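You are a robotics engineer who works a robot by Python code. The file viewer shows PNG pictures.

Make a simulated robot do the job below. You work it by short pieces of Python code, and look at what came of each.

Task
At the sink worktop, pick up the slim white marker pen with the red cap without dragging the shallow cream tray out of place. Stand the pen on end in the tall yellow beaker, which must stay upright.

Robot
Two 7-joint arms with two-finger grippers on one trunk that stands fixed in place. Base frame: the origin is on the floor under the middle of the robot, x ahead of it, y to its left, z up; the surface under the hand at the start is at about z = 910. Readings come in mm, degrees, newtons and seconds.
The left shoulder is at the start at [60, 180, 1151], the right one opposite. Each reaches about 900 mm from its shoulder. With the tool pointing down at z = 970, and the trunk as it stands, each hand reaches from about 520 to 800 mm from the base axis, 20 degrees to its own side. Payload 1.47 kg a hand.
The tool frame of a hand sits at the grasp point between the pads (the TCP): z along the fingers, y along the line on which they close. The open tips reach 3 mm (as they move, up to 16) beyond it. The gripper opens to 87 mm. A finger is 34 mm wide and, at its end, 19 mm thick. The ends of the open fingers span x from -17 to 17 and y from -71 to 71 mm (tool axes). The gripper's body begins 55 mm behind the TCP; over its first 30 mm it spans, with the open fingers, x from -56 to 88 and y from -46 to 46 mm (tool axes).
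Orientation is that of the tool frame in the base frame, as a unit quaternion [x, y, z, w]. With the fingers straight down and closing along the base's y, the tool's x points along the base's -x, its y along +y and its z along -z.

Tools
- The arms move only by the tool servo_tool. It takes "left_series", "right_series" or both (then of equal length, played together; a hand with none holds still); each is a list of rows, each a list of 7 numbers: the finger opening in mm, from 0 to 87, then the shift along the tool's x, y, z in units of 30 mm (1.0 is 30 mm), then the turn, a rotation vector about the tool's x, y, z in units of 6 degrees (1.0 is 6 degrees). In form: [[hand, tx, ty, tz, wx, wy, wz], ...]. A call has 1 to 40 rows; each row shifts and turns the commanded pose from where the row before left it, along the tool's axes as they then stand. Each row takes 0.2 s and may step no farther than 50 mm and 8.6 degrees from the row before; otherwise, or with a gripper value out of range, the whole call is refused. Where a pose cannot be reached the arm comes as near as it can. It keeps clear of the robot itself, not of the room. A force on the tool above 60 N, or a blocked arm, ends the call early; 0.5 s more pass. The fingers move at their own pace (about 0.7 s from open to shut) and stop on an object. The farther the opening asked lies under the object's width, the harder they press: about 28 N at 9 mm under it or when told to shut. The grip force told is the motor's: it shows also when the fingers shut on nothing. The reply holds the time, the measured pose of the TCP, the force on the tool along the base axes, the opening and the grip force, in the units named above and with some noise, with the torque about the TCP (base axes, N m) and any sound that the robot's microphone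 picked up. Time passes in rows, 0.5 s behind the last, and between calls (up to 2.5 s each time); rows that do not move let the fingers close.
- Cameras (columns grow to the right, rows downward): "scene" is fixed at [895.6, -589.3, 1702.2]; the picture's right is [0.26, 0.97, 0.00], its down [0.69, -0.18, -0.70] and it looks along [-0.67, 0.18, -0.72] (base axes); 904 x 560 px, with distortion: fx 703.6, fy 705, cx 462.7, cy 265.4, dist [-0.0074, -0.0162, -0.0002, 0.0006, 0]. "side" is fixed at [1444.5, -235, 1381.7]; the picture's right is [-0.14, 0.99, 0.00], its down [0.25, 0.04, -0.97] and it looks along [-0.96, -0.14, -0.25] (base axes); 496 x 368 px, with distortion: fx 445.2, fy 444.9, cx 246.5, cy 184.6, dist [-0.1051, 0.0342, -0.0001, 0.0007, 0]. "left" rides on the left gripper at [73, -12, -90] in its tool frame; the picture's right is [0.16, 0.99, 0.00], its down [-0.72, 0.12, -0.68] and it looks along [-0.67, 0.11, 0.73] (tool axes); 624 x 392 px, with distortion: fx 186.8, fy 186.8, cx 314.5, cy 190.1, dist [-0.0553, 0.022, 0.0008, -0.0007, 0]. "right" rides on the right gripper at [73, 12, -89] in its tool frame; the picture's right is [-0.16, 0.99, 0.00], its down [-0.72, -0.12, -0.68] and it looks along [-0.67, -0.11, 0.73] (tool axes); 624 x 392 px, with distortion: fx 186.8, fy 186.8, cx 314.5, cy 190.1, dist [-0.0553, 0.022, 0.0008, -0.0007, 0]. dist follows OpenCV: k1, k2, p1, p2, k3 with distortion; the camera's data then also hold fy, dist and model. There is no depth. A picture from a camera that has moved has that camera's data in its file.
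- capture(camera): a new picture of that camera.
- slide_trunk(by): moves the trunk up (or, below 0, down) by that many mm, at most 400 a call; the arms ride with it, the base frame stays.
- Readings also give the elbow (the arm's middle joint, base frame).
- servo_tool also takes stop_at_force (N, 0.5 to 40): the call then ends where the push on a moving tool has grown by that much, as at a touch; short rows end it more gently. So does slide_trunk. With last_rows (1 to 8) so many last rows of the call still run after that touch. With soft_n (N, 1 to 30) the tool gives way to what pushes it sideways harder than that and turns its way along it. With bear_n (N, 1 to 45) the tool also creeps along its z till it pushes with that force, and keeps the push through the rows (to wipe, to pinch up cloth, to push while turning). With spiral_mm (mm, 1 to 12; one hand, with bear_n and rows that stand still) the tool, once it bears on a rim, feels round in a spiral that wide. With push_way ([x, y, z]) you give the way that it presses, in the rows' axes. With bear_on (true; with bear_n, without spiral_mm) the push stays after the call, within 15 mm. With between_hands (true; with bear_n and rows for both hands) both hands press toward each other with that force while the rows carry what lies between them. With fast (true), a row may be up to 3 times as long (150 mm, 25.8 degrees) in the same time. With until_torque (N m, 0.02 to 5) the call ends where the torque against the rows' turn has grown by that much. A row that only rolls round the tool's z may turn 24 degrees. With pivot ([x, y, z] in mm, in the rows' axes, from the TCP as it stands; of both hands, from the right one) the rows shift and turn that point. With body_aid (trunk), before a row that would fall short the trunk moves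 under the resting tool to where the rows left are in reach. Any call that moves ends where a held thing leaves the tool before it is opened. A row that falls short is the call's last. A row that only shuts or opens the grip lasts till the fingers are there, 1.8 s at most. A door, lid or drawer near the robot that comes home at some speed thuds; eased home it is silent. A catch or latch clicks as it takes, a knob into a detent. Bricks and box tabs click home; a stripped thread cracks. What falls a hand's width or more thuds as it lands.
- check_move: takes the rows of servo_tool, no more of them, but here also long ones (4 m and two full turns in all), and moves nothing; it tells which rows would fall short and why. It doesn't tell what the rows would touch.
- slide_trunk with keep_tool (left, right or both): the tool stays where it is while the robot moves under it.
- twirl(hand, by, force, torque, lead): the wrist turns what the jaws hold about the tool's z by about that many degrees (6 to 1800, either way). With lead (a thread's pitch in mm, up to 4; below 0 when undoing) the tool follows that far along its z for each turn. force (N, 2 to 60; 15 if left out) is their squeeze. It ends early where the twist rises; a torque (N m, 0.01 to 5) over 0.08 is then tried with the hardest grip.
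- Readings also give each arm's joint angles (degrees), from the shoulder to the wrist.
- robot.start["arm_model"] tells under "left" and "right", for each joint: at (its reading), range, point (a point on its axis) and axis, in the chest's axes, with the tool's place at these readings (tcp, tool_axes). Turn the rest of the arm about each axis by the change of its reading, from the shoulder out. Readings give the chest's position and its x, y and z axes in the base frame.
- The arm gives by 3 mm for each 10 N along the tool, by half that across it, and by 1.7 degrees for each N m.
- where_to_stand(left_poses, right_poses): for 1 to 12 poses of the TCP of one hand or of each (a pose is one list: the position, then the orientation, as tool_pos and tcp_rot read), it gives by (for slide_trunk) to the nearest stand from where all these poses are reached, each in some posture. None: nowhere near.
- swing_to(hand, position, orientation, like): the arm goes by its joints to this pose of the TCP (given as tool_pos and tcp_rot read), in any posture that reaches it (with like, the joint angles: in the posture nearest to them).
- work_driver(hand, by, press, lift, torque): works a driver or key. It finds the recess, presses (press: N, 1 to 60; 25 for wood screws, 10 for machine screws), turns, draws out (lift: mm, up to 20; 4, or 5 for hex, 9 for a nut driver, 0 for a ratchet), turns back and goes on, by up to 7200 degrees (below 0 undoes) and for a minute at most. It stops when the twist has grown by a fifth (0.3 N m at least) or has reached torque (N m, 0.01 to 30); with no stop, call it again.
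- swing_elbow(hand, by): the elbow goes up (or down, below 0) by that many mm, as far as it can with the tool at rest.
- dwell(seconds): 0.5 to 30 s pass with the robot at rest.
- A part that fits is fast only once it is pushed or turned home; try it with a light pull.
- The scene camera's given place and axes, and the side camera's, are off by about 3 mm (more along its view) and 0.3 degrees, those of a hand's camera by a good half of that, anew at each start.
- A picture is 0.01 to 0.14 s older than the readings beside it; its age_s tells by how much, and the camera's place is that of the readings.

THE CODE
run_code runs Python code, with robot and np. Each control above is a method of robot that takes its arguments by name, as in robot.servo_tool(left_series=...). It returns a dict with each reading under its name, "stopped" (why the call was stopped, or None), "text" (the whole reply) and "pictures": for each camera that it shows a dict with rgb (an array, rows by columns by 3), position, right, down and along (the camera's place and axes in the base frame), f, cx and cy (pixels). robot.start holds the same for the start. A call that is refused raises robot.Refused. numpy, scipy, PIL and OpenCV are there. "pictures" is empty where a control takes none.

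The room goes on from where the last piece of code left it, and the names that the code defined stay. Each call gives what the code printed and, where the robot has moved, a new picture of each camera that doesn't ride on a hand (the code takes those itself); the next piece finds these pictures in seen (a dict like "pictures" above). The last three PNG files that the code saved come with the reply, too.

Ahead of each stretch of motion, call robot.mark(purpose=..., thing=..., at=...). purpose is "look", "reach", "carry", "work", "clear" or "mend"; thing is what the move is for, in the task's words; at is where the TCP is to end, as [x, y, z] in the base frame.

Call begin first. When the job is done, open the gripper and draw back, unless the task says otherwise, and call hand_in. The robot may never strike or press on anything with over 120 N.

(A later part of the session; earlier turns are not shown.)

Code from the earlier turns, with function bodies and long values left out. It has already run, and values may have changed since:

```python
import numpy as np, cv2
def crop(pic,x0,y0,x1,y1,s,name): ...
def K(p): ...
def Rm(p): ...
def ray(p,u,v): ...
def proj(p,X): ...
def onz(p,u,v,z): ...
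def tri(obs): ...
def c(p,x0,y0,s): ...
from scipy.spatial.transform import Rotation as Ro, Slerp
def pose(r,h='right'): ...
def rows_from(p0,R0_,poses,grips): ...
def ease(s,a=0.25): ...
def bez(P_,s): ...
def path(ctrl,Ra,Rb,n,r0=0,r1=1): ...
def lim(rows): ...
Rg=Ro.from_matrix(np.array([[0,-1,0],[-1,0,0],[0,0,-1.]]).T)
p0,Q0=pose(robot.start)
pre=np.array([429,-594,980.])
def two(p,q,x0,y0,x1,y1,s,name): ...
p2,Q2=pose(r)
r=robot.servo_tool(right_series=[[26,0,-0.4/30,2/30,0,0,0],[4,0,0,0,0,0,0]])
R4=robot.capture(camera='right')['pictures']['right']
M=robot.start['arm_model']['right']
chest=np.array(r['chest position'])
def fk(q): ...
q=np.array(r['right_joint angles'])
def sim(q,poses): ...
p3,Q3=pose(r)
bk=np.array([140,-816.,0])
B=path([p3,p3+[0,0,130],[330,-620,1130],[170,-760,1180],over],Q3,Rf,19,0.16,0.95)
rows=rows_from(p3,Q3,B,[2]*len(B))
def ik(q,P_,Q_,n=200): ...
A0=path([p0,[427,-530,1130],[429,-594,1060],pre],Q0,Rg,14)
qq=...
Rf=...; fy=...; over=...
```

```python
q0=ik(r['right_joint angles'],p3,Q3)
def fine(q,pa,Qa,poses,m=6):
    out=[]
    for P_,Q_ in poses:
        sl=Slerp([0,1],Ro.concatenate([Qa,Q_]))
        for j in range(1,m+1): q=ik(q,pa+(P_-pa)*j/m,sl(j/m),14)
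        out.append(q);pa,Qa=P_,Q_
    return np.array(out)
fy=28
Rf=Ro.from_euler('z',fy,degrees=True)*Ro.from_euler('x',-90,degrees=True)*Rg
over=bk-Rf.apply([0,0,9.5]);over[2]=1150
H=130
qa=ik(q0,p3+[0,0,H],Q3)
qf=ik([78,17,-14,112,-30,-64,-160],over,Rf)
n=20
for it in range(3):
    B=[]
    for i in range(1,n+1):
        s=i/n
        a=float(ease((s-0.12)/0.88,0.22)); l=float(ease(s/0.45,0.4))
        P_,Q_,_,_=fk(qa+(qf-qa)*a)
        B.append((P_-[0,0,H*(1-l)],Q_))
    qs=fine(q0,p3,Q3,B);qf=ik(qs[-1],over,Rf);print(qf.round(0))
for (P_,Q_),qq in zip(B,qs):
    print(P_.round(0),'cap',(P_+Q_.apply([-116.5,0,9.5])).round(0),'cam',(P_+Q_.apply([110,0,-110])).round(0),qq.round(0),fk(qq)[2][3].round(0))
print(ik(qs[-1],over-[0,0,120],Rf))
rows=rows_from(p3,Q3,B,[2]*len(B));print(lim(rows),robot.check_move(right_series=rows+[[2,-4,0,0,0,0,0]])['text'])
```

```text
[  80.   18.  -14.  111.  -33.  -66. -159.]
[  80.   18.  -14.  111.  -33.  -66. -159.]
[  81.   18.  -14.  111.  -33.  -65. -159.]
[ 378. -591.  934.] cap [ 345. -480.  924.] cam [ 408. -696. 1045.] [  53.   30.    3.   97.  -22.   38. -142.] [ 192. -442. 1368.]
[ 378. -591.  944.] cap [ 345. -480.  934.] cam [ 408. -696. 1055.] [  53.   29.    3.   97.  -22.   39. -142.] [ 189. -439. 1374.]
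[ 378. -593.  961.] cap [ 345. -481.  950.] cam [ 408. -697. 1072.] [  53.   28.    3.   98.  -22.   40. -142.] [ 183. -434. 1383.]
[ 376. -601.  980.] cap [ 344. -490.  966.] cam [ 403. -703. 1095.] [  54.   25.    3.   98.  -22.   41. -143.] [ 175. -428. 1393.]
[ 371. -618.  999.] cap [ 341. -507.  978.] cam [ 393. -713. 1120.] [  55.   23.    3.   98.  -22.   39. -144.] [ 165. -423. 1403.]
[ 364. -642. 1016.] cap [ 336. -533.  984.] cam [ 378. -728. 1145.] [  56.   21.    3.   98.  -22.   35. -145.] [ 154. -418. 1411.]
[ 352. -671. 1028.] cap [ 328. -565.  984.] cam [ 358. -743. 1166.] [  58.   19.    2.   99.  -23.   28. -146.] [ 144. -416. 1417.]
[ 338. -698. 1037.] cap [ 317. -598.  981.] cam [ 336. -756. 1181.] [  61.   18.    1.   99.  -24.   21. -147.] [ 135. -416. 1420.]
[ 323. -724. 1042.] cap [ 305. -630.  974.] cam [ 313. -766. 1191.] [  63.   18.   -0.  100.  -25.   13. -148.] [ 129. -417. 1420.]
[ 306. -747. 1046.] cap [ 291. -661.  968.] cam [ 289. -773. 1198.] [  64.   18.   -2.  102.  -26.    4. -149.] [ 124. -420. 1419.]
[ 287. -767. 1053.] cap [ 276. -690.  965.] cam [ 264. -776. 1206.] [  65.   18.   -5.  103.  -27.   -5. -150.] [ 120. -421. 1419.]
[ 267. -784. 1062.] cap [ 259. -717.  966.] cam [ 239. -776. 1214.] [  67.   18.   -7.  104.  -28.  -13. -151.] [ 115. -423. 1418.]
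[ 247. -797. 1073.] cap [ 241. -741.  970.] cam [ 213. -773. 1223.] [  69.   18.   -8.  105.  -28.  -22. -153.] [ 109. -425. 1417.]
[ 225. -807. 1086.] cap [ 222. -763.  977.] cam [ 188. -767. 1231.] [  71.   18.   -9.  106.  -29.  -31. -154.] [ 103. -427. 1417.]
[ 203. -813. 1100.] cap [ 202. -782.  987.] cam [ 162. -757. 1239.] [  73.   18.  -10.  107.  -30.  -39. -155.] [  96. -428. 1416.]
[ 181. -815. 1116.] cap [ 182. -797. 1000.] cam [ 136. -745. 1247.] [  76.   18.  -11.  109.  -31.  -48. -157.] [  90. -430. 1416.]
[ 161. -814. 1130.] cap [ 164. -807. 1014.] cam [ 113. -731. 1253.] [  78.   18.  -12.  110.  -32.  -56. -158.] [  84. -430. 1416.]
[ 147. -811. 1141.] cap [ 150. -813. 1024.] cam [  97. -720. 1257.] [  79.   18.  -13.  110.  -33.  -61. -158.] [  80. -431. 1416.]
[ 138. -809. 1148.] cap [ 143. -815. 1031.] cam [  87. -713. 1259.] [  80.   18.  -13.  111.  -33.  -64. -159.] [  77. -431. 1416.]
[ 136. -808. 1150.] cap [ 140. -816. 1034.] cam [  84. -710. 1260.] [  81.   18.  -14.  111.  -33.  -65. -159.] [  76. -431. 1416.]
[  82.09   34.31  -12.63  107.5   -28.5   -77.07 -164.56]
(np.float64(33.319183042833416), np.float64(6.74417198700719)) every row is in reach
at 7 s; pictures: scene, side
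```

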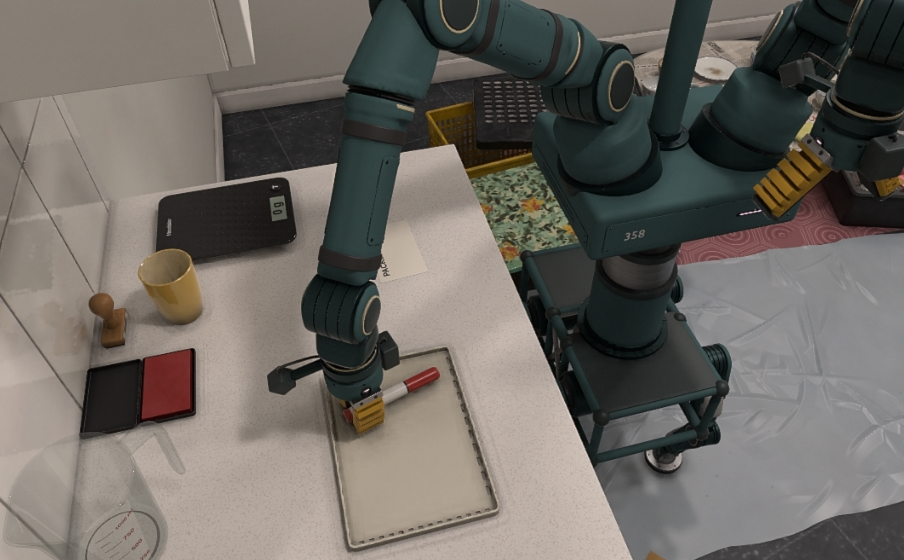

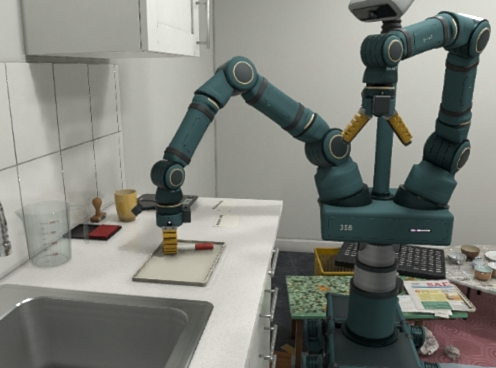

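```python
fy=30
Rf=Ro.from_euler('z',fy,degrees=True)*Ro.from_euler('x',-90,degrees=True)*Rg
over=bk-Rf.apply([0,0,9.5]);over[2]=1152
capT=np.array([-116.5,0,9.5])
zc0=(p3+Q3.apply(capT))[2];zc1=over[2]-116.5
qa=ik(q0,p3+[0,0,150],Q3);qf=ik(qf,over,Rf)
n=20
for it in range(3):
    B=[]
    for i in range(1,n+1):
        s=i/n
        a=float(ease((s-0.12)/0.88,0.22)); l=float(ease(s/0.55,0.4))
        P_,Q_,_,_=fk(qa+(qf-qa)*a)
        zc=zc0+(zc1+8-zc0)*l-8*float(ease((s-0.7)/0.3,0.5))
        P_[2]=zc-Q_.apply(capT)[2]
        B.append((P_,Q_))
    qs=fine(q0,p3,Q3,B);qf=ik(qs[-1],over,Rf)
for (P_,Q_),qq in zip(B,qs):
    print(P_.round(0),'cap',(P_+Q_.apply(capT)).round(0),'cam',(P_+Q_.apply([110,0,-110])).round(0),qq.round(0),fk(qq)[2][3].round(0),fk(qq)[2][5].round(0))
print(ik(qs[-1],over-[0,0,120],Rf))
rows=rows_from(p3,Q3,B,[2]*len(B));print(lim(rows),robot.check_move(right_series=rows+[[2,-4,0,0,0,0,0]])['text'])
```

```text
[ 378. -591.  933.] cap [ 345. -480.  923.] cam [ 408. -696. 1044.] [  53.   31.    3.   97.  -22.   38. -142.] [ 192. -443. 1368.] [ 377. -590. 1126.]
[ 378. -591.  940.] cap [ 345. -480.  929.] cam [ 408. -696. 1050.] [  53.   30.    3.   97.  -22.   38. -142.] [ 190. -441. 1371.] [ 377. -590. 1132.]
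[ 378. -592.  950.] cap [ 345. -481.  940.] cam [ 408. -697. 1062.] [  53.   29.    3.   97.  -22.   39. -142.] [ 187. -437. 1377.] [ 376. -591. 1143.]
[ 377. -598.  967.] cap [ 343. -487.  955.] cam [ 407. -701. 1080.] [  54.   27.    4.   97.  -21.   40. -144.] [ 179. -433. 1386.] [ 372. -594. 1159.]
[ 376. -608.  989.] cap [ 339. -498.  973.] cam [ 404. -708. 1105.] [  56.   24.    5.   97.  -20.   40. -148.] [ 167. -429. 1396.] [ 363. -600. 1181.]
[ 372. -623. 1014.] cap [ 332. -515.  991.] cam [ 398. -717. 1134.] [  59.   22.    7.   97.  -18.   39. -153.] [ 153. -424. 1407.] [ 350. -609. 1204.]
[ 366. -641. 1040.] cap [ 324. -536. 1010.] cam [ 388. -729. 1167.] [  62.   19.    9.   97.  -15.   37. -160.] [ 137. -418. 1418.] [ 331. -619. 1227.]
[ 359. -659. 1063.] cap [ 316. -558. 1024.] cam [ 374. -738. 1196.] [  67.   16.   12.   97.  -11.   35. -168.] [ 122. -412. 1426.] [ 310. -628. 1247.]
[ 351. -677. 1084.] cap [ 308. -580. 1035.] cam [ 358. -747. 1222.] [  72.   14.   15.   97.   -5.   31. -176.] [ 108. -406. 1433.] [ 287. -635. 1260.]
[ 340. -695. 1100.] cap [ 299. -603. 1041.] cam [ 338. -754. 1244.] [  79.   13.   19.   97.    3.   27. -187.] [  95. -402. 1439.] [ 263. -642. 1268.]
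[ 327. -713. 1113.] cap [ 290. -627. 1044.] cam [ 315. -760. 1261.] [  87.   12.   25.   99.   13.   22. -200.] [  82. -400. 1441.] [ 237. -647. 1270.]
[ 311. -731. 1124.] cap [ 279. -652. 1044.] cam [ 289. -763. 1274.] [  99.   12.   35.  100.   27.   17. -218.] [  64. -401. 1442.] [ 211. -650. 1266.]
[ 293. -749. 1134.] cap [ 267. -679. 1044.] cam [ 260. -764. 1285.] [ 118.   15.   53.  102.   43.   11. -239.] [  33. -407. 1436.] [ 184. -653. 1260.]
[ 270. -766. 1143.] cap [ 251. -708. 1044.] cam [ 228. -762. 1293.] [ 136.   25.   76.  103.   45.    2. -252.] [ -30. -421. 1410.] [ 156. -654. 1249.]
[ 243. -782. 1150.] cap [ 232. -737. 1043.] cam [ 193. -757. 1295.] [ 143.   38.   89.  105.   37.   -8. -258.] [ -97. -434. 1361.] [ 128. -653. 1234.]
[ 212. -795. 1155.] cap [ 207. -766. 1042.] cam [ 157. -747. 1292.] [ 145.   52.   96.  107.   26.  -16. -261.] [-149. -438. 1301.] [  99. -651. 1213.]
[ 181. -803. 1156.] cap [ 181. -790. 1040.] cam [ 123. -735. 1283.] [ 146.   63.  101.  108.   14.  -22. -264.] [-185. -435. 1241.] [  73. -648. 1189.]
[ 156. -807. 1154.] cap [ 159. -805. 1037.] cam [  99. -723. 1272.] [ 147.   71.  104.  109.    6.  -24. -266.] [-204. -427. 1196.] [  54. -644. 1169.]
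[ 140. -808. 1153.] cap [ 145. -813. 1036.] cam [  85. -715. 1265.] [ 147.   76.  105.  110.    0.  -25. -267.] [-213. -421. 1168.] [  43. -642. 1156.]
[ 135. -808. 1152.] cap [ 140. -816. 1036.] cam [  80. -713. 1262.] [ 147.   77.  106.  110.   -2.  -25. -267.] [-215. -419. 1158.] [  39. -641. 1152.]
[ 142.27   95.13  101.55  106.84  -16.82  -22.05 -270.96]
(np.float64(33.956491759441846), np.float64(9.017171948646768)) right hand would fall short: row 21 (row 21: joint 1, 2 at its end (1 is at the shoulder); short by 21.0 mm and 0.0 degrees; another posture of the arm reaches the last pose; with body_aid the robot looks for a place from which the rows are in reach)
at 7 s; pictures: scene, side
```

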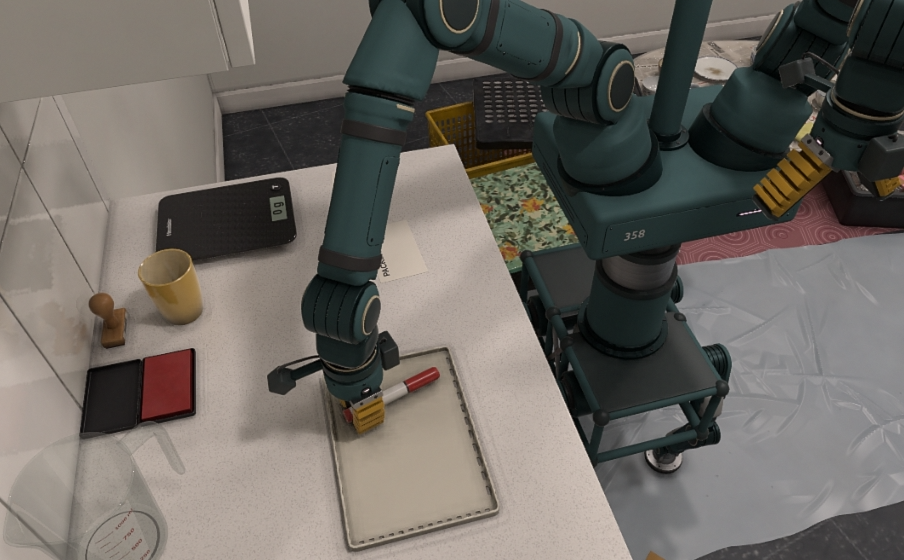

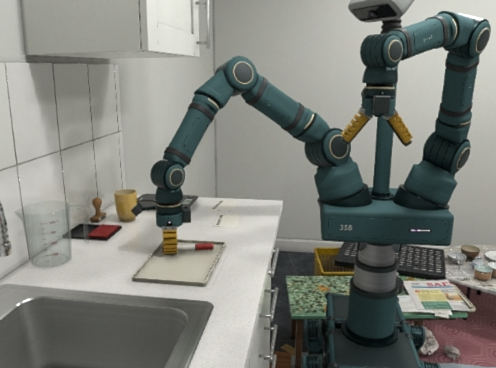

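```python
qa=ik(q0,p3+[0,0,150],Q3);qf=ik([81,18,-14,111,-33,-65,-159],over,Rf);print(qa,qf)
def mk(bump,n=20):
    B=[]
    for i in range(1,n+1):
        s=i/n
        a=float(ease((s-0.12)/0.88,0.22)); l=float(ease(s/0.55,0.4))
        P_,Q_,_,_=fk(qa+(qf-qa)*a)
        Q_=Ro.from_euler('z',bump*np.sin(np.pi*a),degrees=True)*Q_
        zc=zc0+(zc1+6-zc0)*l-6*float(ease((s-0.7)/0.3,0.5))
        P_[2]=zc-Q_.apply(capT)[2]
        B.append((P_,Q_))
    return B
for bump in (-9,-6,-3,0,3,6,9):
    B=mk(bump);qs=fine(q0,p3,Q3,B,4)
    ql=ik(qs[-1],over-[0,0,120],Rf,60)
    print(bump,'max step',np.abs(np.diff(qs,axis=0)).max(0).round(0),'end',qs[-1].round(0),'low',ql.round(0),'min q7',qs[:,6].min().round(0))
```

```text
[  52.02   16.53    5.65   93.99  -18.39   55.43 -144.7 ] [  81.32   18.06  -13.79  110.13  -36.05  -66.14 -157.06]
-9 max step [20.  4. 28.  2. 10. 12.  9.] end [  44.   31.  -64.  110.  -28.  -78. -138.] low [  53.   47.  -55.  107.  -17.  -88. -141.] min q7 -142.0
-6 max step [11.  3. 17.  2.  6. 11.  6.] end [  56.   23.  -45.  110.  -33.  -72. -148.] low [  63.   40.  -40.  107.  -24.  -84. -150.] min q7 -148.0
-3 max step [ 3.  3.  2.  2.  1. 11.  1.] end [  81.   18.  -14.  110.  -36.  -66. -157.] low [  82.   34.  -13.  107.  -31.  -77. -163.] min q7 -157.0
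0 max step [13.  3. 11.  2.  6. 10.  6.] end [ 112.   19.   23.  110.  -38.  -60. -166.] low [ 109.   35.   21.  107.  -38.  -68. -177.] min q7 -166.0
3 max step [19.  3. 18.  2.  7.  8. 10.] end [ 140.   29.   60.  110.  -40.  -50. -181.] low [ 130.   46.   52.  107.  -43.  -56. -193.] min q7 -181.0
6 max step [20.  5. 20.  2.  9.  7. 13.] end [ 149.   45.   81.  110.  -36.  -38. -202.] low [ 139.   59.   70.  107.  -44.  -45. -208.] min q7 -202.0
9 max step [20.  7. 21.  2. 10.  7. 15.] end [ 150.   56.   90.  110.  -29.  -32. -220.] low [ 143.   70.   81.  107.  -42.  -36. -222.] min q7 -220.0
at 7 s; pictures: none, as the robot has not moved
```

```python
for bump in (-6,-4.5,-3.5,-2,0,3):
    B=mk(bump);rows=rows_from(p3,Q3,B,[2]*len(B))
    print(bump,lim(rows),robot.check_move(right_series=rows+[[2,-1,0,0,0,0,0]]*4)['text'])
B=mk(-3.5);qs=fine(q0,p3,Q3,B,4)
for (P_,Q_),qq in zip(B,qs):
    print(P_.round(0),'cap',(P_+Q_.apply(capT)).round(0),qq.round(0),fk(qq)[2][3].round(0),fk(qq)[2][5].round(0))
```

```text
-6 (np.float64(44.46418114736339), np.float64(7.020991904754404)) every row is in reach
-4.5 (np.float64(44.464181147363384), np.float64(6.952250939646358)) every row is in reach
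-3.5 (np.float64(44.4641811473634), np.float64(6.913190945347016)) every row is in reach
-2 (np.float64(44.46418114736338), np.float64(6.864982957481576)) every row is in reach
0 (np.float64(44.46418114736338), np.float64(6.837740117671849)) every row is in reach
3 (np.float64(44.46418114736339), np.float64(6.833895109957874)) every row is in reach
[ 378. -591.  933.] cap [ 345. -480.  923.] [  53.   31.    3.   97.  -22.   38. -142.] [ 192. -443. 1368.] [ 377. -590. 1126.]
[ 378. -591.  939.] cap [ 345. -480.  929.] [  53.   30.    3.   97.  -22.   38. -142.] [ 190. -441. 1371.] [ 377. -590. 1132.]
[ 378. -593.  950.] cap [ 345. -481.  939.] [  53.   29.    3.   98.  -22.   39. -142.] [ 187. -437. 1377.] [ 376. -591. 1143.]
[ 376. -602.  969.] cap [ 344. -490.  954.] [  54.   27.    3.   98.  -22.   39. -142.] [ 179. -432. 1388.] [ 370. -594. 1161.]
[ 371. -619.  994.] cap [ 342. -508.  972.] [  54.   24.    3.   98.  -22.   38. -143.] [ 167. -424. 1400.] [ 359. -601. 1185.]
[ 363. -645. 1023.] cap [ 338. -535.  990.] [  56.   20.    2.   98.  -22.   35. -143.] [ 154. -416. 1414.] [ 342. -610. 1211.]
[ 351. -675. 1053.] cap [ 331. -569. 1008.] [  57.   17.    1.   97.  -23.   31. -144.] [ 140. -407. 1426.] [ 321. -620. 1235.]
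[ 337. -703. 1080.] cap [ 321. -602. 1023.] [  59.   15.    0.   97.  -24.   27. -144.] [ 129. -400. 1435.] [ 299. -629. 1253.]
[ 321. -729. 1102.] cap [ 309. -635. 1033.] [  60.   13.   -1.   98.  -25.   21. -145.] [ 119. -395. 1441.] [ 276. -636. 1264.]
[ 304. -752. 1118.] cap [ 294. -667. 1039.] [  62.   12.   -3.   98.  -27.   14. -146.] [ 112. -391. 1445.] [ 253. -642. 1267.]
[ 285. -773. 1130.] cap [ 278. -696. 1042.] [  63.   11.   -5.  100.  -29.    6. -145.] [ 107. -389. 1447.] [ 229. -646. 1264.]
[ 265. -789. 1138.] cap [ 260. -723. 1042.] [  62.   11.  -10.  101.  -30.   -4. -146.] [ 105. -389. 1447.] [ 204. -649. 1255.]
[ 244. -802. 1145.] cap [ 241. -748. 1042.] [  62.   11.  -13.  103.  -30.  -13. -148.] [ 102. -391. 1446.] [ 178. -651. 1244.]
[ 223. -811. 1150.] cap [ 221. -769. 1042.] [  65.   12.  -15.  104.  -31.  -23. -150.] [  99. -395. 1444.] [ 152. -652. 1231.]
[ 202. -817. 1154.] cap [ 201. -786. 1041.] [  67.   13.  -16.  106.  -32.  -33. -151.] [  95. -401. 1440.] [ 124. -651. 1215.]
[ 180. -818. 1156.] cap [ 180. -800. 1040.] [  70.   14.  -18.  108.  -33.  -44. -152.] [  92. -409. 1434.] [  97. -649. 1197.]
[ 160. -815. 1155.] cap [ 163. -809. 1038.] [  73.   16.  -19.  109.  -34.  -54. -154.] [  89. -418. 1427.] [  71. -646. 1178.]
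[ 146. -812. 1154.] cap [ 150. -814. 1037.] [  75.   17.  -19.  110.  -35.  -61. -155.] [  86. -426. 1420.] [  53. -644. 1164.]
[ 138. -809. 1152.] cap [ 142. -816. 1036.] [  76.   18.  -20.  110.  -35.  -66. -155.] [  85. -431. 1415.] [  43. -642. 1155.]
[ 135. -808. 1152.] cap [ 140. -816. 1036.] [  76.   19.  -20.  110.  -36.  -67. -155.] [  84. -432. 1414.] [  39. -641. 1152.]
at 7 s; pictures: scene, side
```

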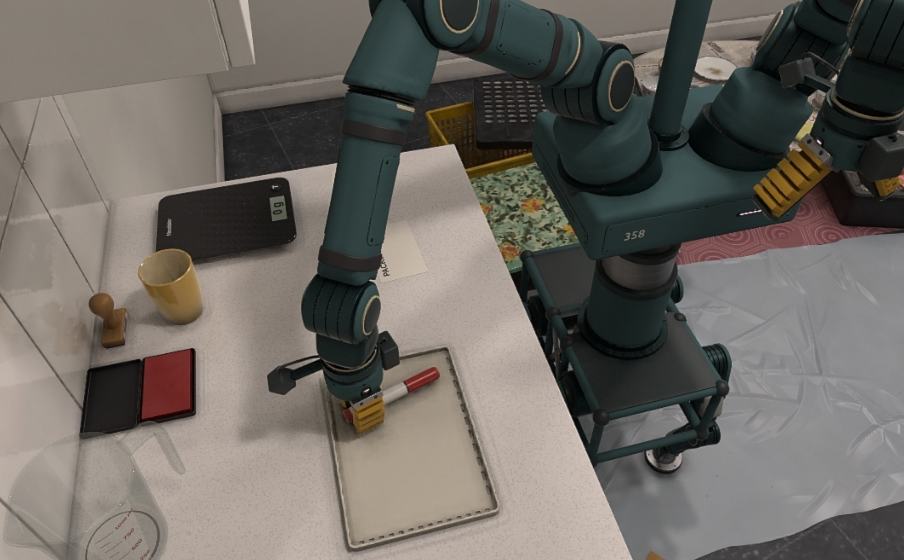

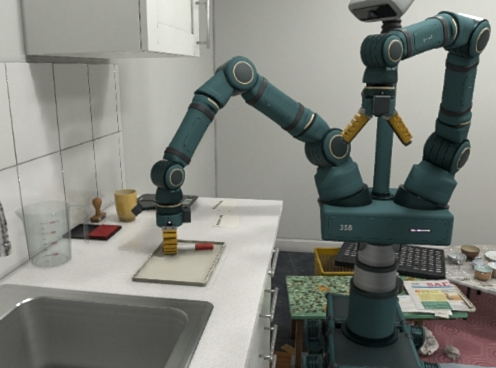

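```python
B=mk(-3.5,22);rows=rows_from(p3,Q3,B,[1]*len(B))
robot.mark(purpose='carry',thing='slim white marker pen with the red cap',at=over.tolist())
r=robot.servo_tool(right_series=rows)
print(r['text'])
R5=robot.capture(camera='right')['pictures']['right']
crop(R5,0,0,624,392,2,'c.png')
S5=robot.capture(camera='scene')['pictures']['scene'];D5=robot.capture(camera='side')['pictures']['side']
crop(S5,70,120,250,340,5,'a.png');crop(D5,80,120,200,240,8,'b.png')
```

```text
clock: 11.7
left_tool_pos: [455.1, -91.5, 1230.2]
left_tcp_rot: [0.0, 1.0, -0.001, 0.0]
left_ft_force: [0.6, 0.6, 0.9]
left_moment: [0.0, -0.02, -0.02]
left_grip_width: 86.9
left_finger_force: 0.0
left_joint angles: [-39.1, 30.3, 3.1, 89.1, -16.9, 75.1, 48.4]
left_elbow: [225.7, 151.6, 1473.9]
right_tool_pos: [137.4, -808.4, 1152.2]
right_tcp_rot: [0.613, -0.351, 0.613, 0.353]
right_ft_force: [-0.6, -0.6, -0.4]
right_moment: [-0.01, -0.02, 0.0]
right_grip_width: 3.2
right_finger_force: 29.3
right_joint angles: [71.3, 18.9, -25.5, 110.3, -35.1, -68.0, -154.2]
right_elbow: [92.0, -430.3, 1412.3]
right joints allow a turn about the tool's z of: [340.0, -20.0]
trunk travel left (down, up): [-150.0, 80.0]
chest position: [31.1, 0.6, 1150.8]
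chest axes: [[1.0, 0.0, -0.0001], [0.0, 1.0, 0.0002], [0.0001, -0.0002, 1.0]]
at 12 s; pictures: scene, side, c.png, a.png, b.png
```

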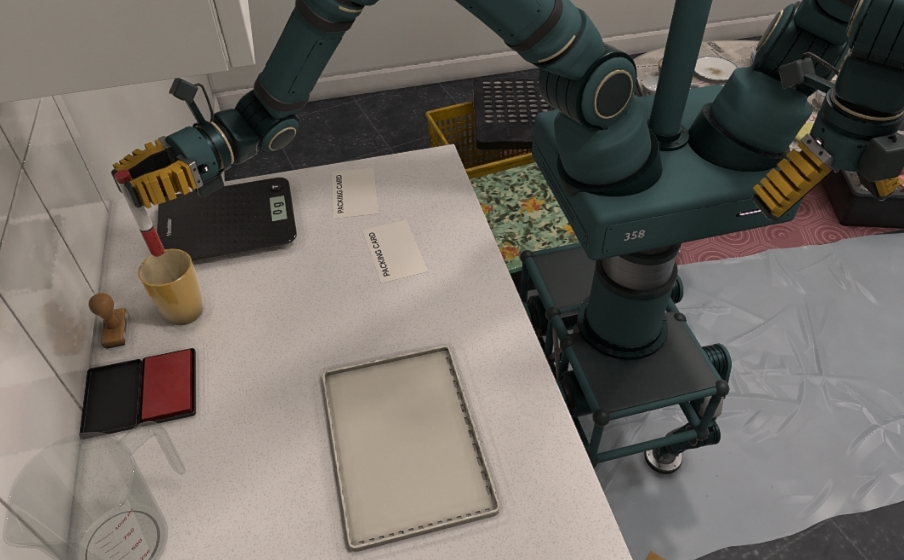

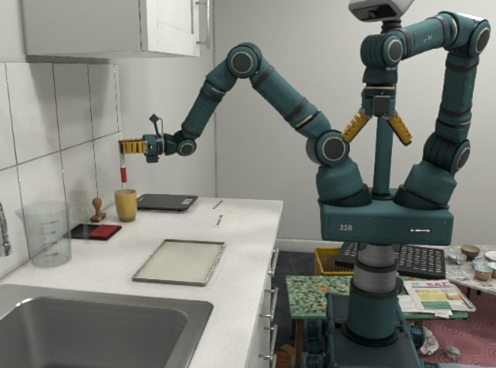

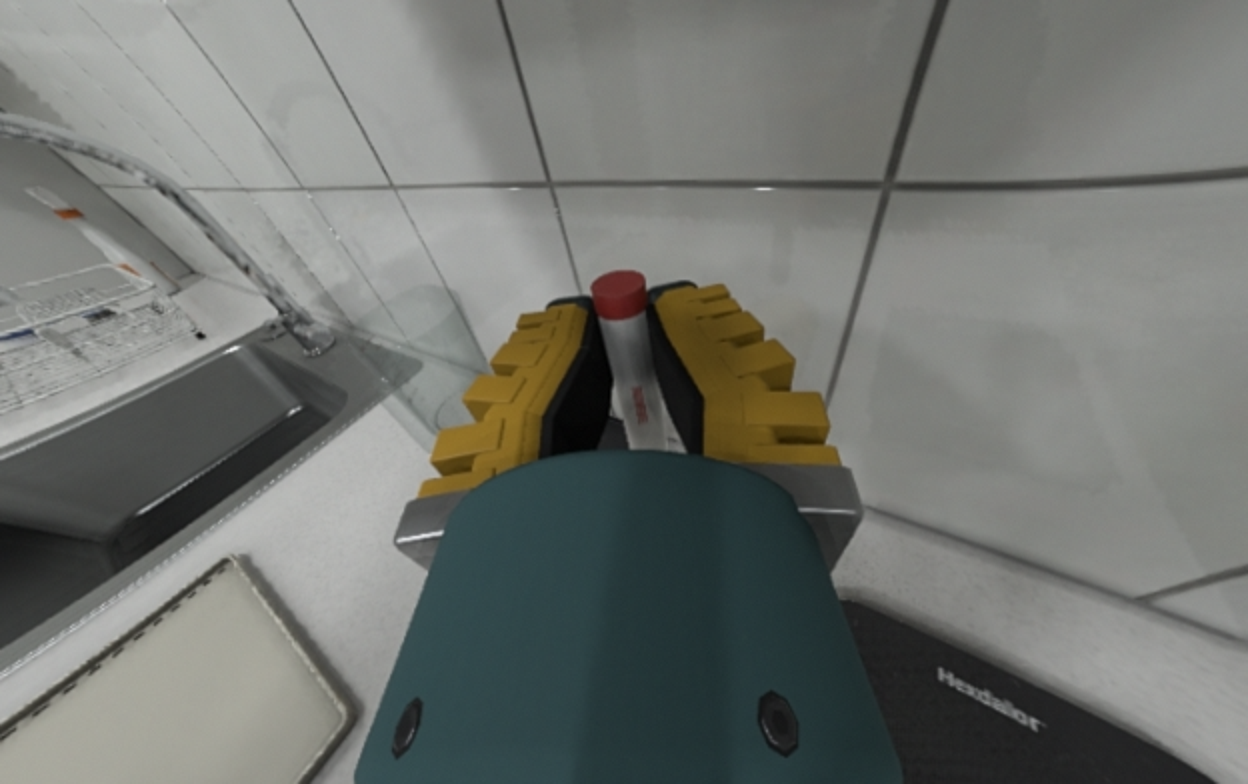

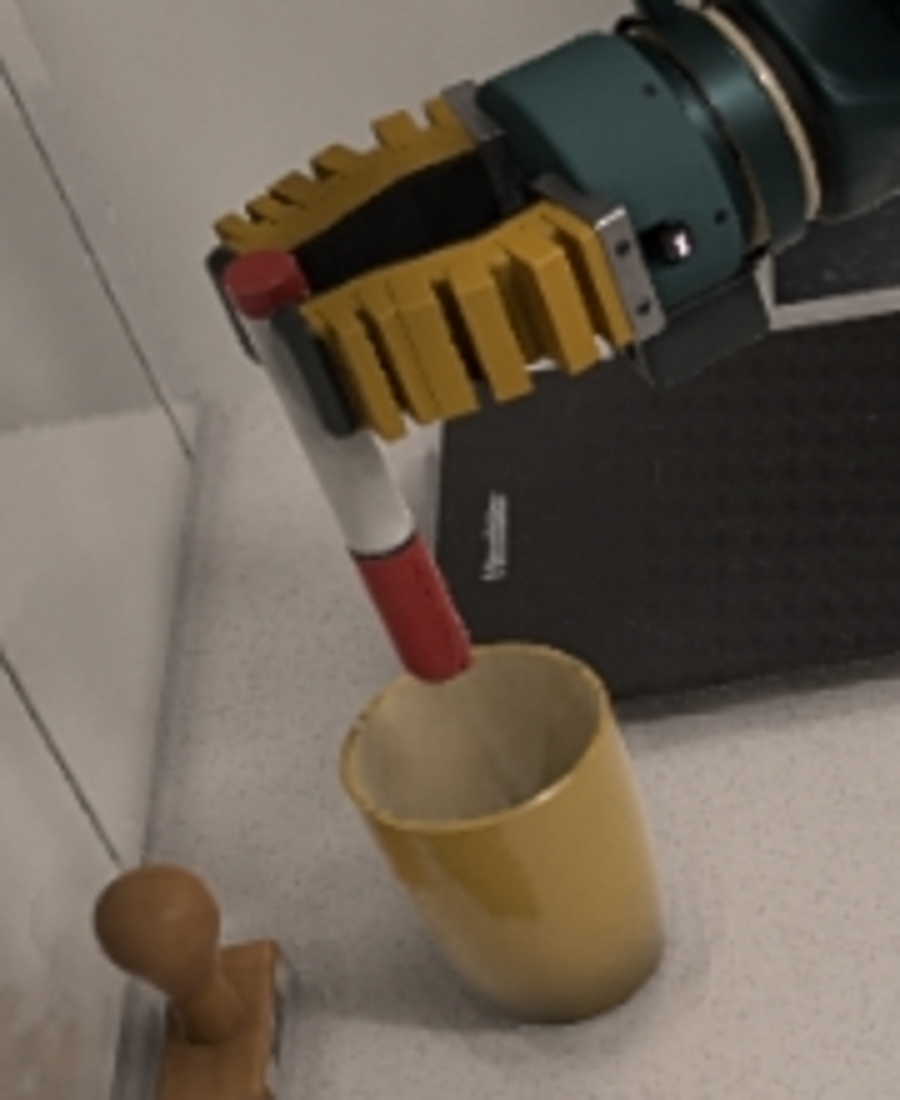

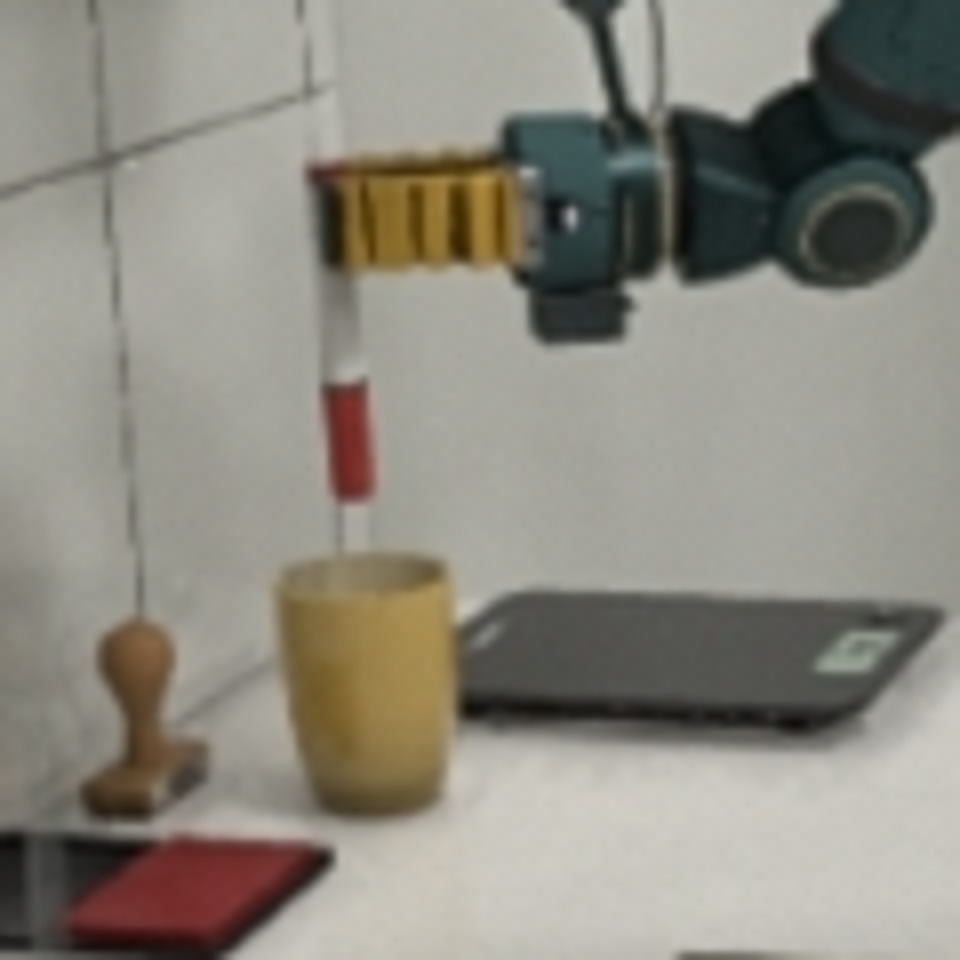

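```python
s5=c(S5,70,120,5);d5=c(D5,80,120,8)
p5,Q5=pose(r)
print('tail',tri([s5(259,270),d5(330,166)]),'expected',p5+Q5.apply([20,0,9.5]))
print('ring',tri([s5(381,536),d5(345,379)]))
print('cap end',tri([s5(440,662),d5(354,497)]),'expected',p5+Q5.apply(capT))
print('rim',tri([s5(475,737),d5(365,574)]))
print('base',tri([s5(578,962),d5(380,797)]))
for z in (1005,1008):
    pts=np.array([onz(*s5(*uv),z) for uv in [(342,765),(375,818),(450,829),(540,799),(596,750),(606,700),(575,657),(517,644),(372,703)]])
    A_=np.c_[2*pts[:,:2],np.ones(len(pts))];s=np.linalg.lstsq(A_,(pts[:,:2]**2).sum(1),rcond=None)[0]
    print(z,s[:2],np.sqrt(s[2]+s[0]**2+s[1]**2))
```

```text
tail (array([ 146. , -816.9, 1173.1]), [1.8, 1.8]) expected [ 142.22 -816.56 1172.21]
ring (array([ 149.8, -814.6, 1088.9]), [2.0, 2.0])
cap end (array([ 146.9, -815. , 1040.3]), [2.5, 2.5]) expected [ 142.02 -816.89 1035.71]
rim (array([ 141.7, -815.5, 1006.8]), [2.0, 2.0])
base (array([ 144. , -814.2,  913.2]), [2.7, 2.7])
1005 [ 137.38 -814.37] 35.48547547723991
1008 [ 140.64 -813.4 ] 35.33278410255042
at 12 s; pictures: none, as the robot has not moved
```

```python
mid=p5+[-4,0,-104]
C=path([p5,p5+[-4,0,-20],mid+[0,0,40],mid],Q5,Q5,8)
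rows=rows_from(p5,Q5,C,[1]*8);print(lim(rows))
robot.mark(purpose='carry',thing='slim white marker pen with the red cap',at=(p5+[-4,0,-120]).tolist())
r=robot.servo_tool(right_series=rows)
print(r['stopped'],r['right_tool_pos'],r['right_ft_force'],r['right_grip_width'])
if r['stopped'] is None and abs(r['right_ft_force'][2])<2.5:
    p6,Q6=pose(r)
    dz=(p6[2]-1027)/10
    rows=rows_from(p6,Q6,[(p6-[0,0,dz*i],Q6) for i in range(1,11)],[1]*10)
    r=robot.servo_tool(right_series=rows,stop_at_force=2.5)
print(r['text'])
S6=robot.capture(camera='scene')['pictures']['scene'];D6=robot.capture(camera='side')['pictures']['side']
crop(S6,90,180,270,340,6,'a.png');crop(D6,90,150,210,240,9,'b.png')
R6=robot.capture(camera='right')['pictures']['right'];crop(R6,180,60,440,250,5,'c.png')
```

```text
(np.float64(20.093010748336976), np.float64(0.0))
None [134.0, -807.9, 1050.4] [-0.1, -0.7, -0.1] 3.2
clock: 16.2
left_tool_pos: [455.0, -91.1, 1230.2]
left_tcp_rot: [0.0, 1.0, -0.001, 0.0]
left_ft_force: [-0.2, 0.7, -0.4]
left_moment: [0.02, -0.01, -0.01]
left_grip_width: 86.9
left_finger_force: 0.0
left_joint angles: [-39.1, 30.3, 3.1, 89.1, -16.9, 75.1, 48.4]
left_elbow: [225.7, 151.6, 1473.9]
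right_tool_pos: [133.5, -806.5, 1030.7]
right_tcp_rot: [0.613, -0.351, 0.613, 0.353]
right_ft_force: [-0.1, 0.0, 0.8]
right_moment: [-0.02, -0.02, 0.0]
right_grip_width: 3.2
right_finger_force: 29.8
right_joint angles: [74.9, 36.0, -23.4, 106.8, -28.9, -80.4, -158.7]
right_elbow: [108.9, -498.5, 1325.4]
right joints allow a turn about the tool's z of: [360.0, -100.0]
trunk travel left (down, up): [-150.0, 80.0]
chest position: [31.0, 1.0, 1150.7]
chest axes: [[1.0, 0.0, 0.0], [0.0, 1.0, -0.0002], [0.0, 0.0002, 1.0]]
stopped in row 10 (right hand): the force on the tool changed by as much as was asked; the commanded pose now lies on the row's line, as far along as the tool got
at 16 s; pictures: scene, side, a.png, b.png, c.png
```

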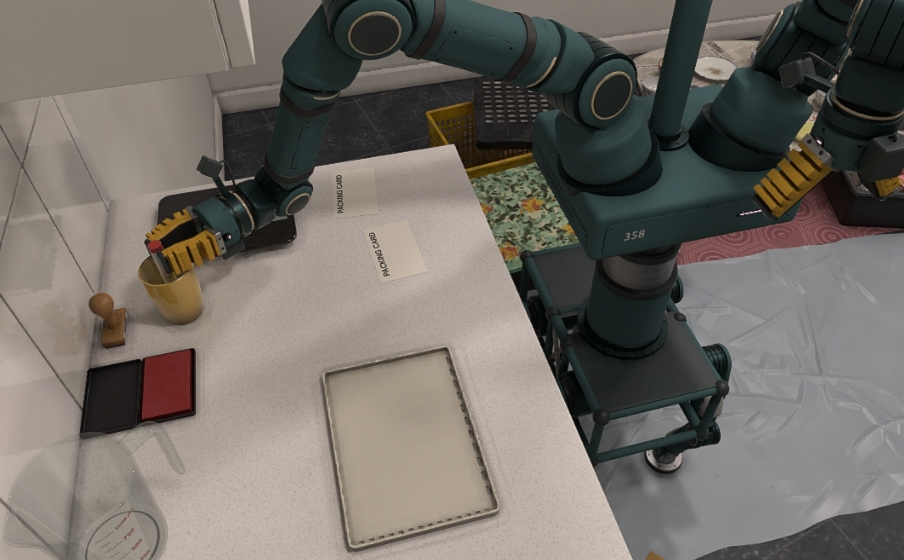

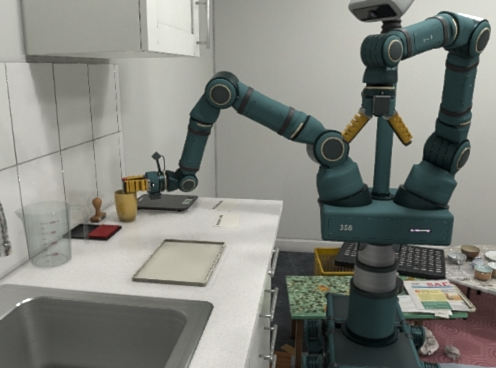

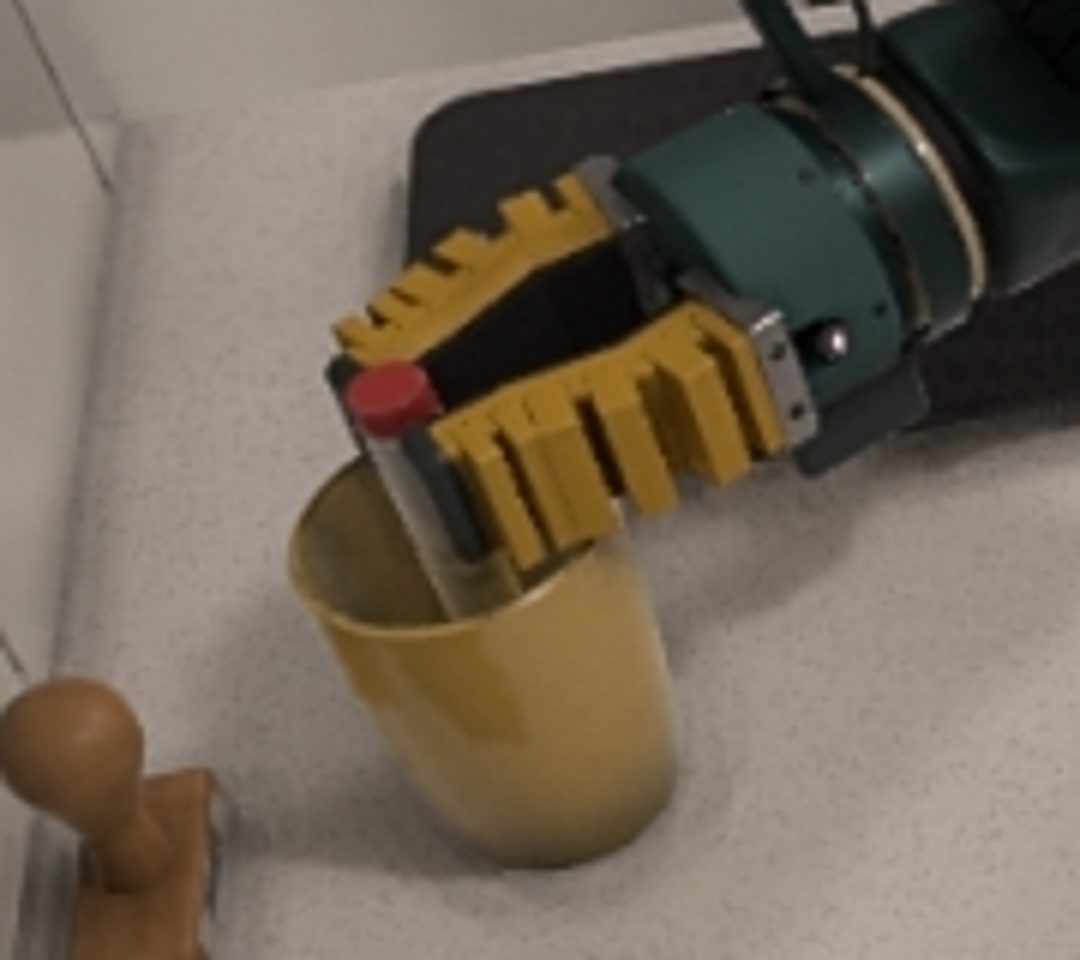

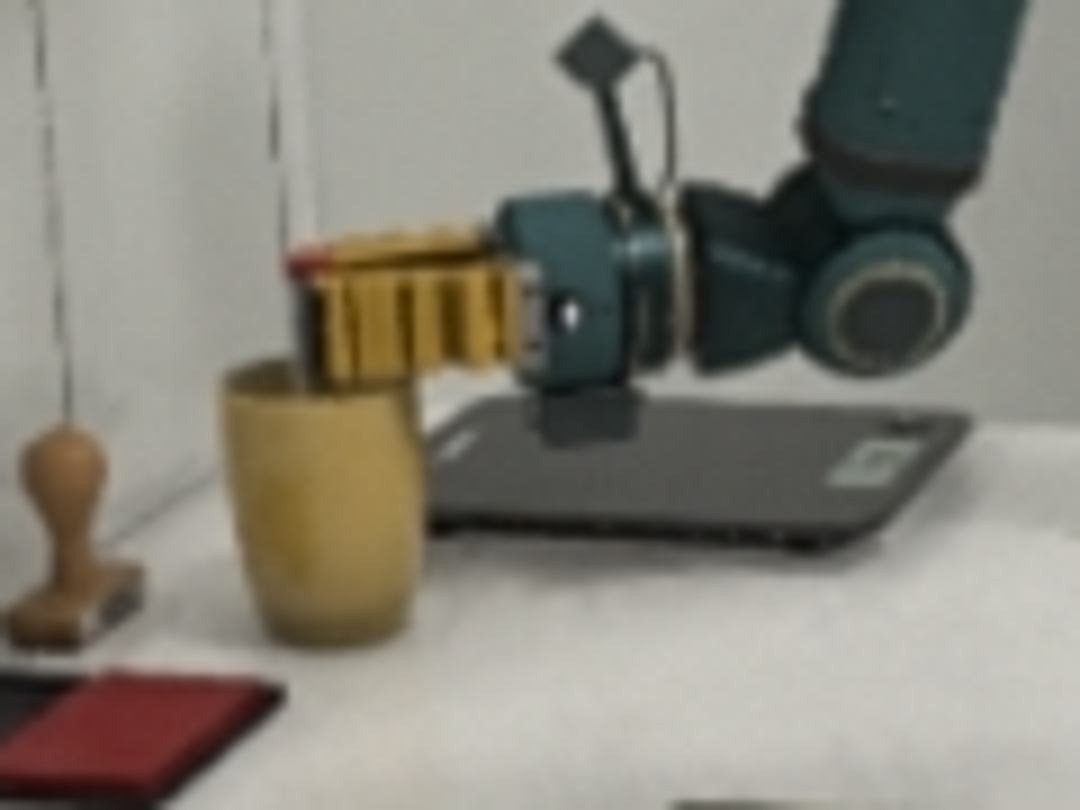

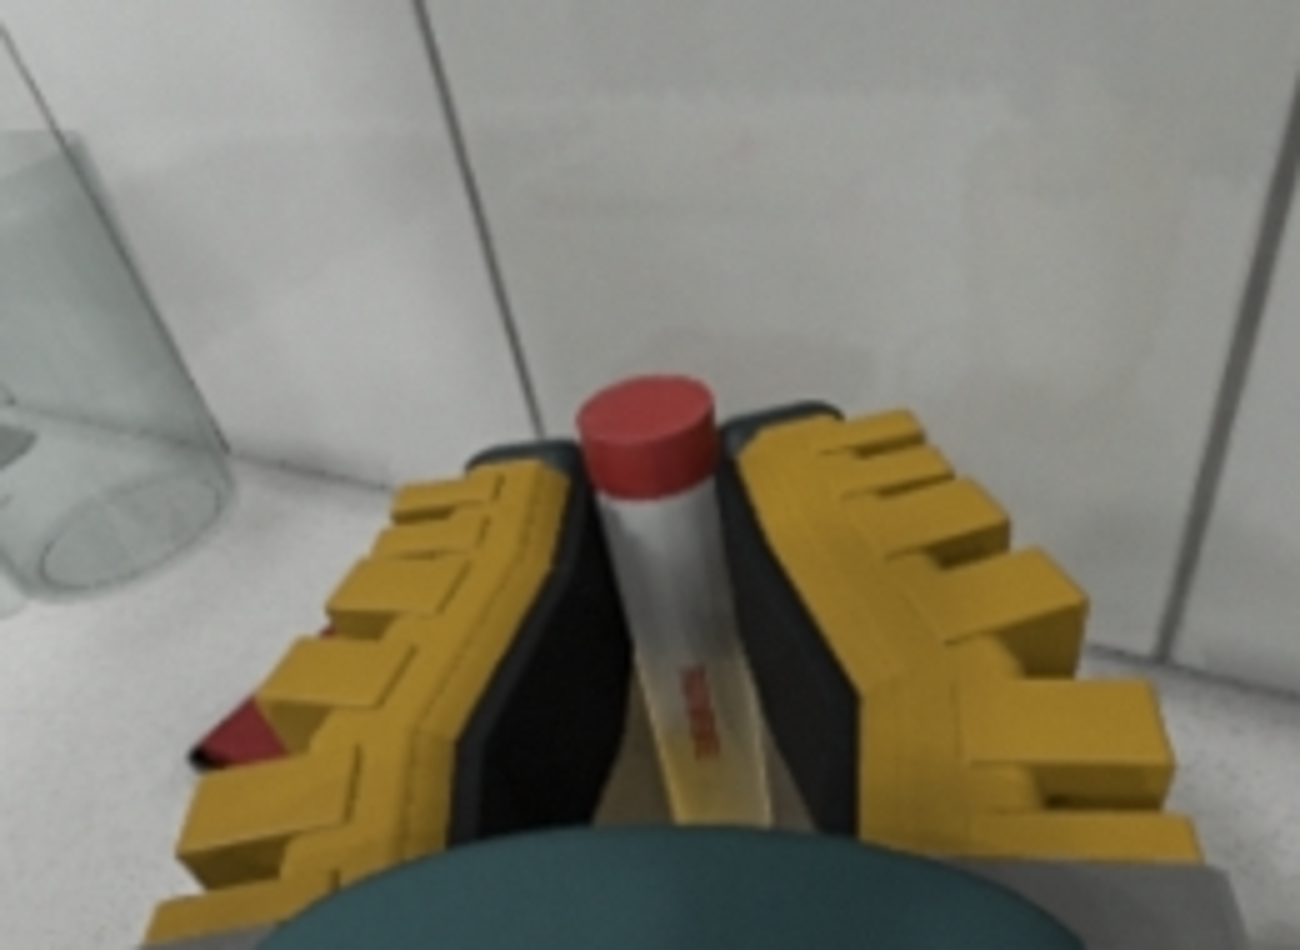

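```python
p7,Q7=pose(r)
robot.mark(purpose='clear',thing='slim white marker pen with the red cap',at=p7.tolist())
r=robot.servo_tool(right_series=[[22,0,0,0,0,0,0],[80,0,0,0,0,0,0]])
print(r['text'])
S7=robot.capture(camera='scene')['pictures']['scene'];D7=robot.capture(camera='side')['pictures']['side']
crop(S7,90,180,270,340,6,'a.png')
R7=robot.capture(camera='right')['pictures']['right'];crop(R7,160,60,480,260,4,'c.png')
```

```text
clock: 18.0
left_tool_pos: [455.0, -91.3, 1230.3]
left_tcp_rot: [0.0, 1.0, -0.001, 0.0]
left_ft_force: [0.4, 0.0, -0.3]
left_mean force: [0.18, 0.05, 0.06]
left_moment: [-0.01, 0.03, -0.01]
left_grip_width: 86.9
left_finger_force: 0.0
left_joint angles: [-39.1, 30.2, 3.1, 89.1, -16.9, 75.1, 48.4]
left_elbow: [225.7, 151.6, 1473.9]
right_tool_pos: [132.9, -809.2, 1029.9]
right_tcp_rot: [0.613, -0.351, 0.613, 0.353]
right_ft_force: [0.3, 0.0, 0.5]
right_mean force: [-0.13, 0.05, 0.12]
right_moment: [0.01, -0.03, 0.01]
right_grip_width: 80.6
right_finger_force: 0.9
right_joint angles: [75.0, 36.1, -23.4, 106.6, -29.0, -80.3, -158.6]
right_elbow: [108.9, -498.5, 1325.4]
right joints allow a turn about the tool's z of: [360.0, -100.0]
trunk travel left (down, up): [-150.0, 80.0]
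chest position: [31.0, 0.8, 1150.7]
chest axes: [[1.0, 0.0, 0.0], [0.0, 1.0, 0.0], [0.0, 0.0, 1.0]]
at 18 s; pictures: scene, side, a.png, c.png
```

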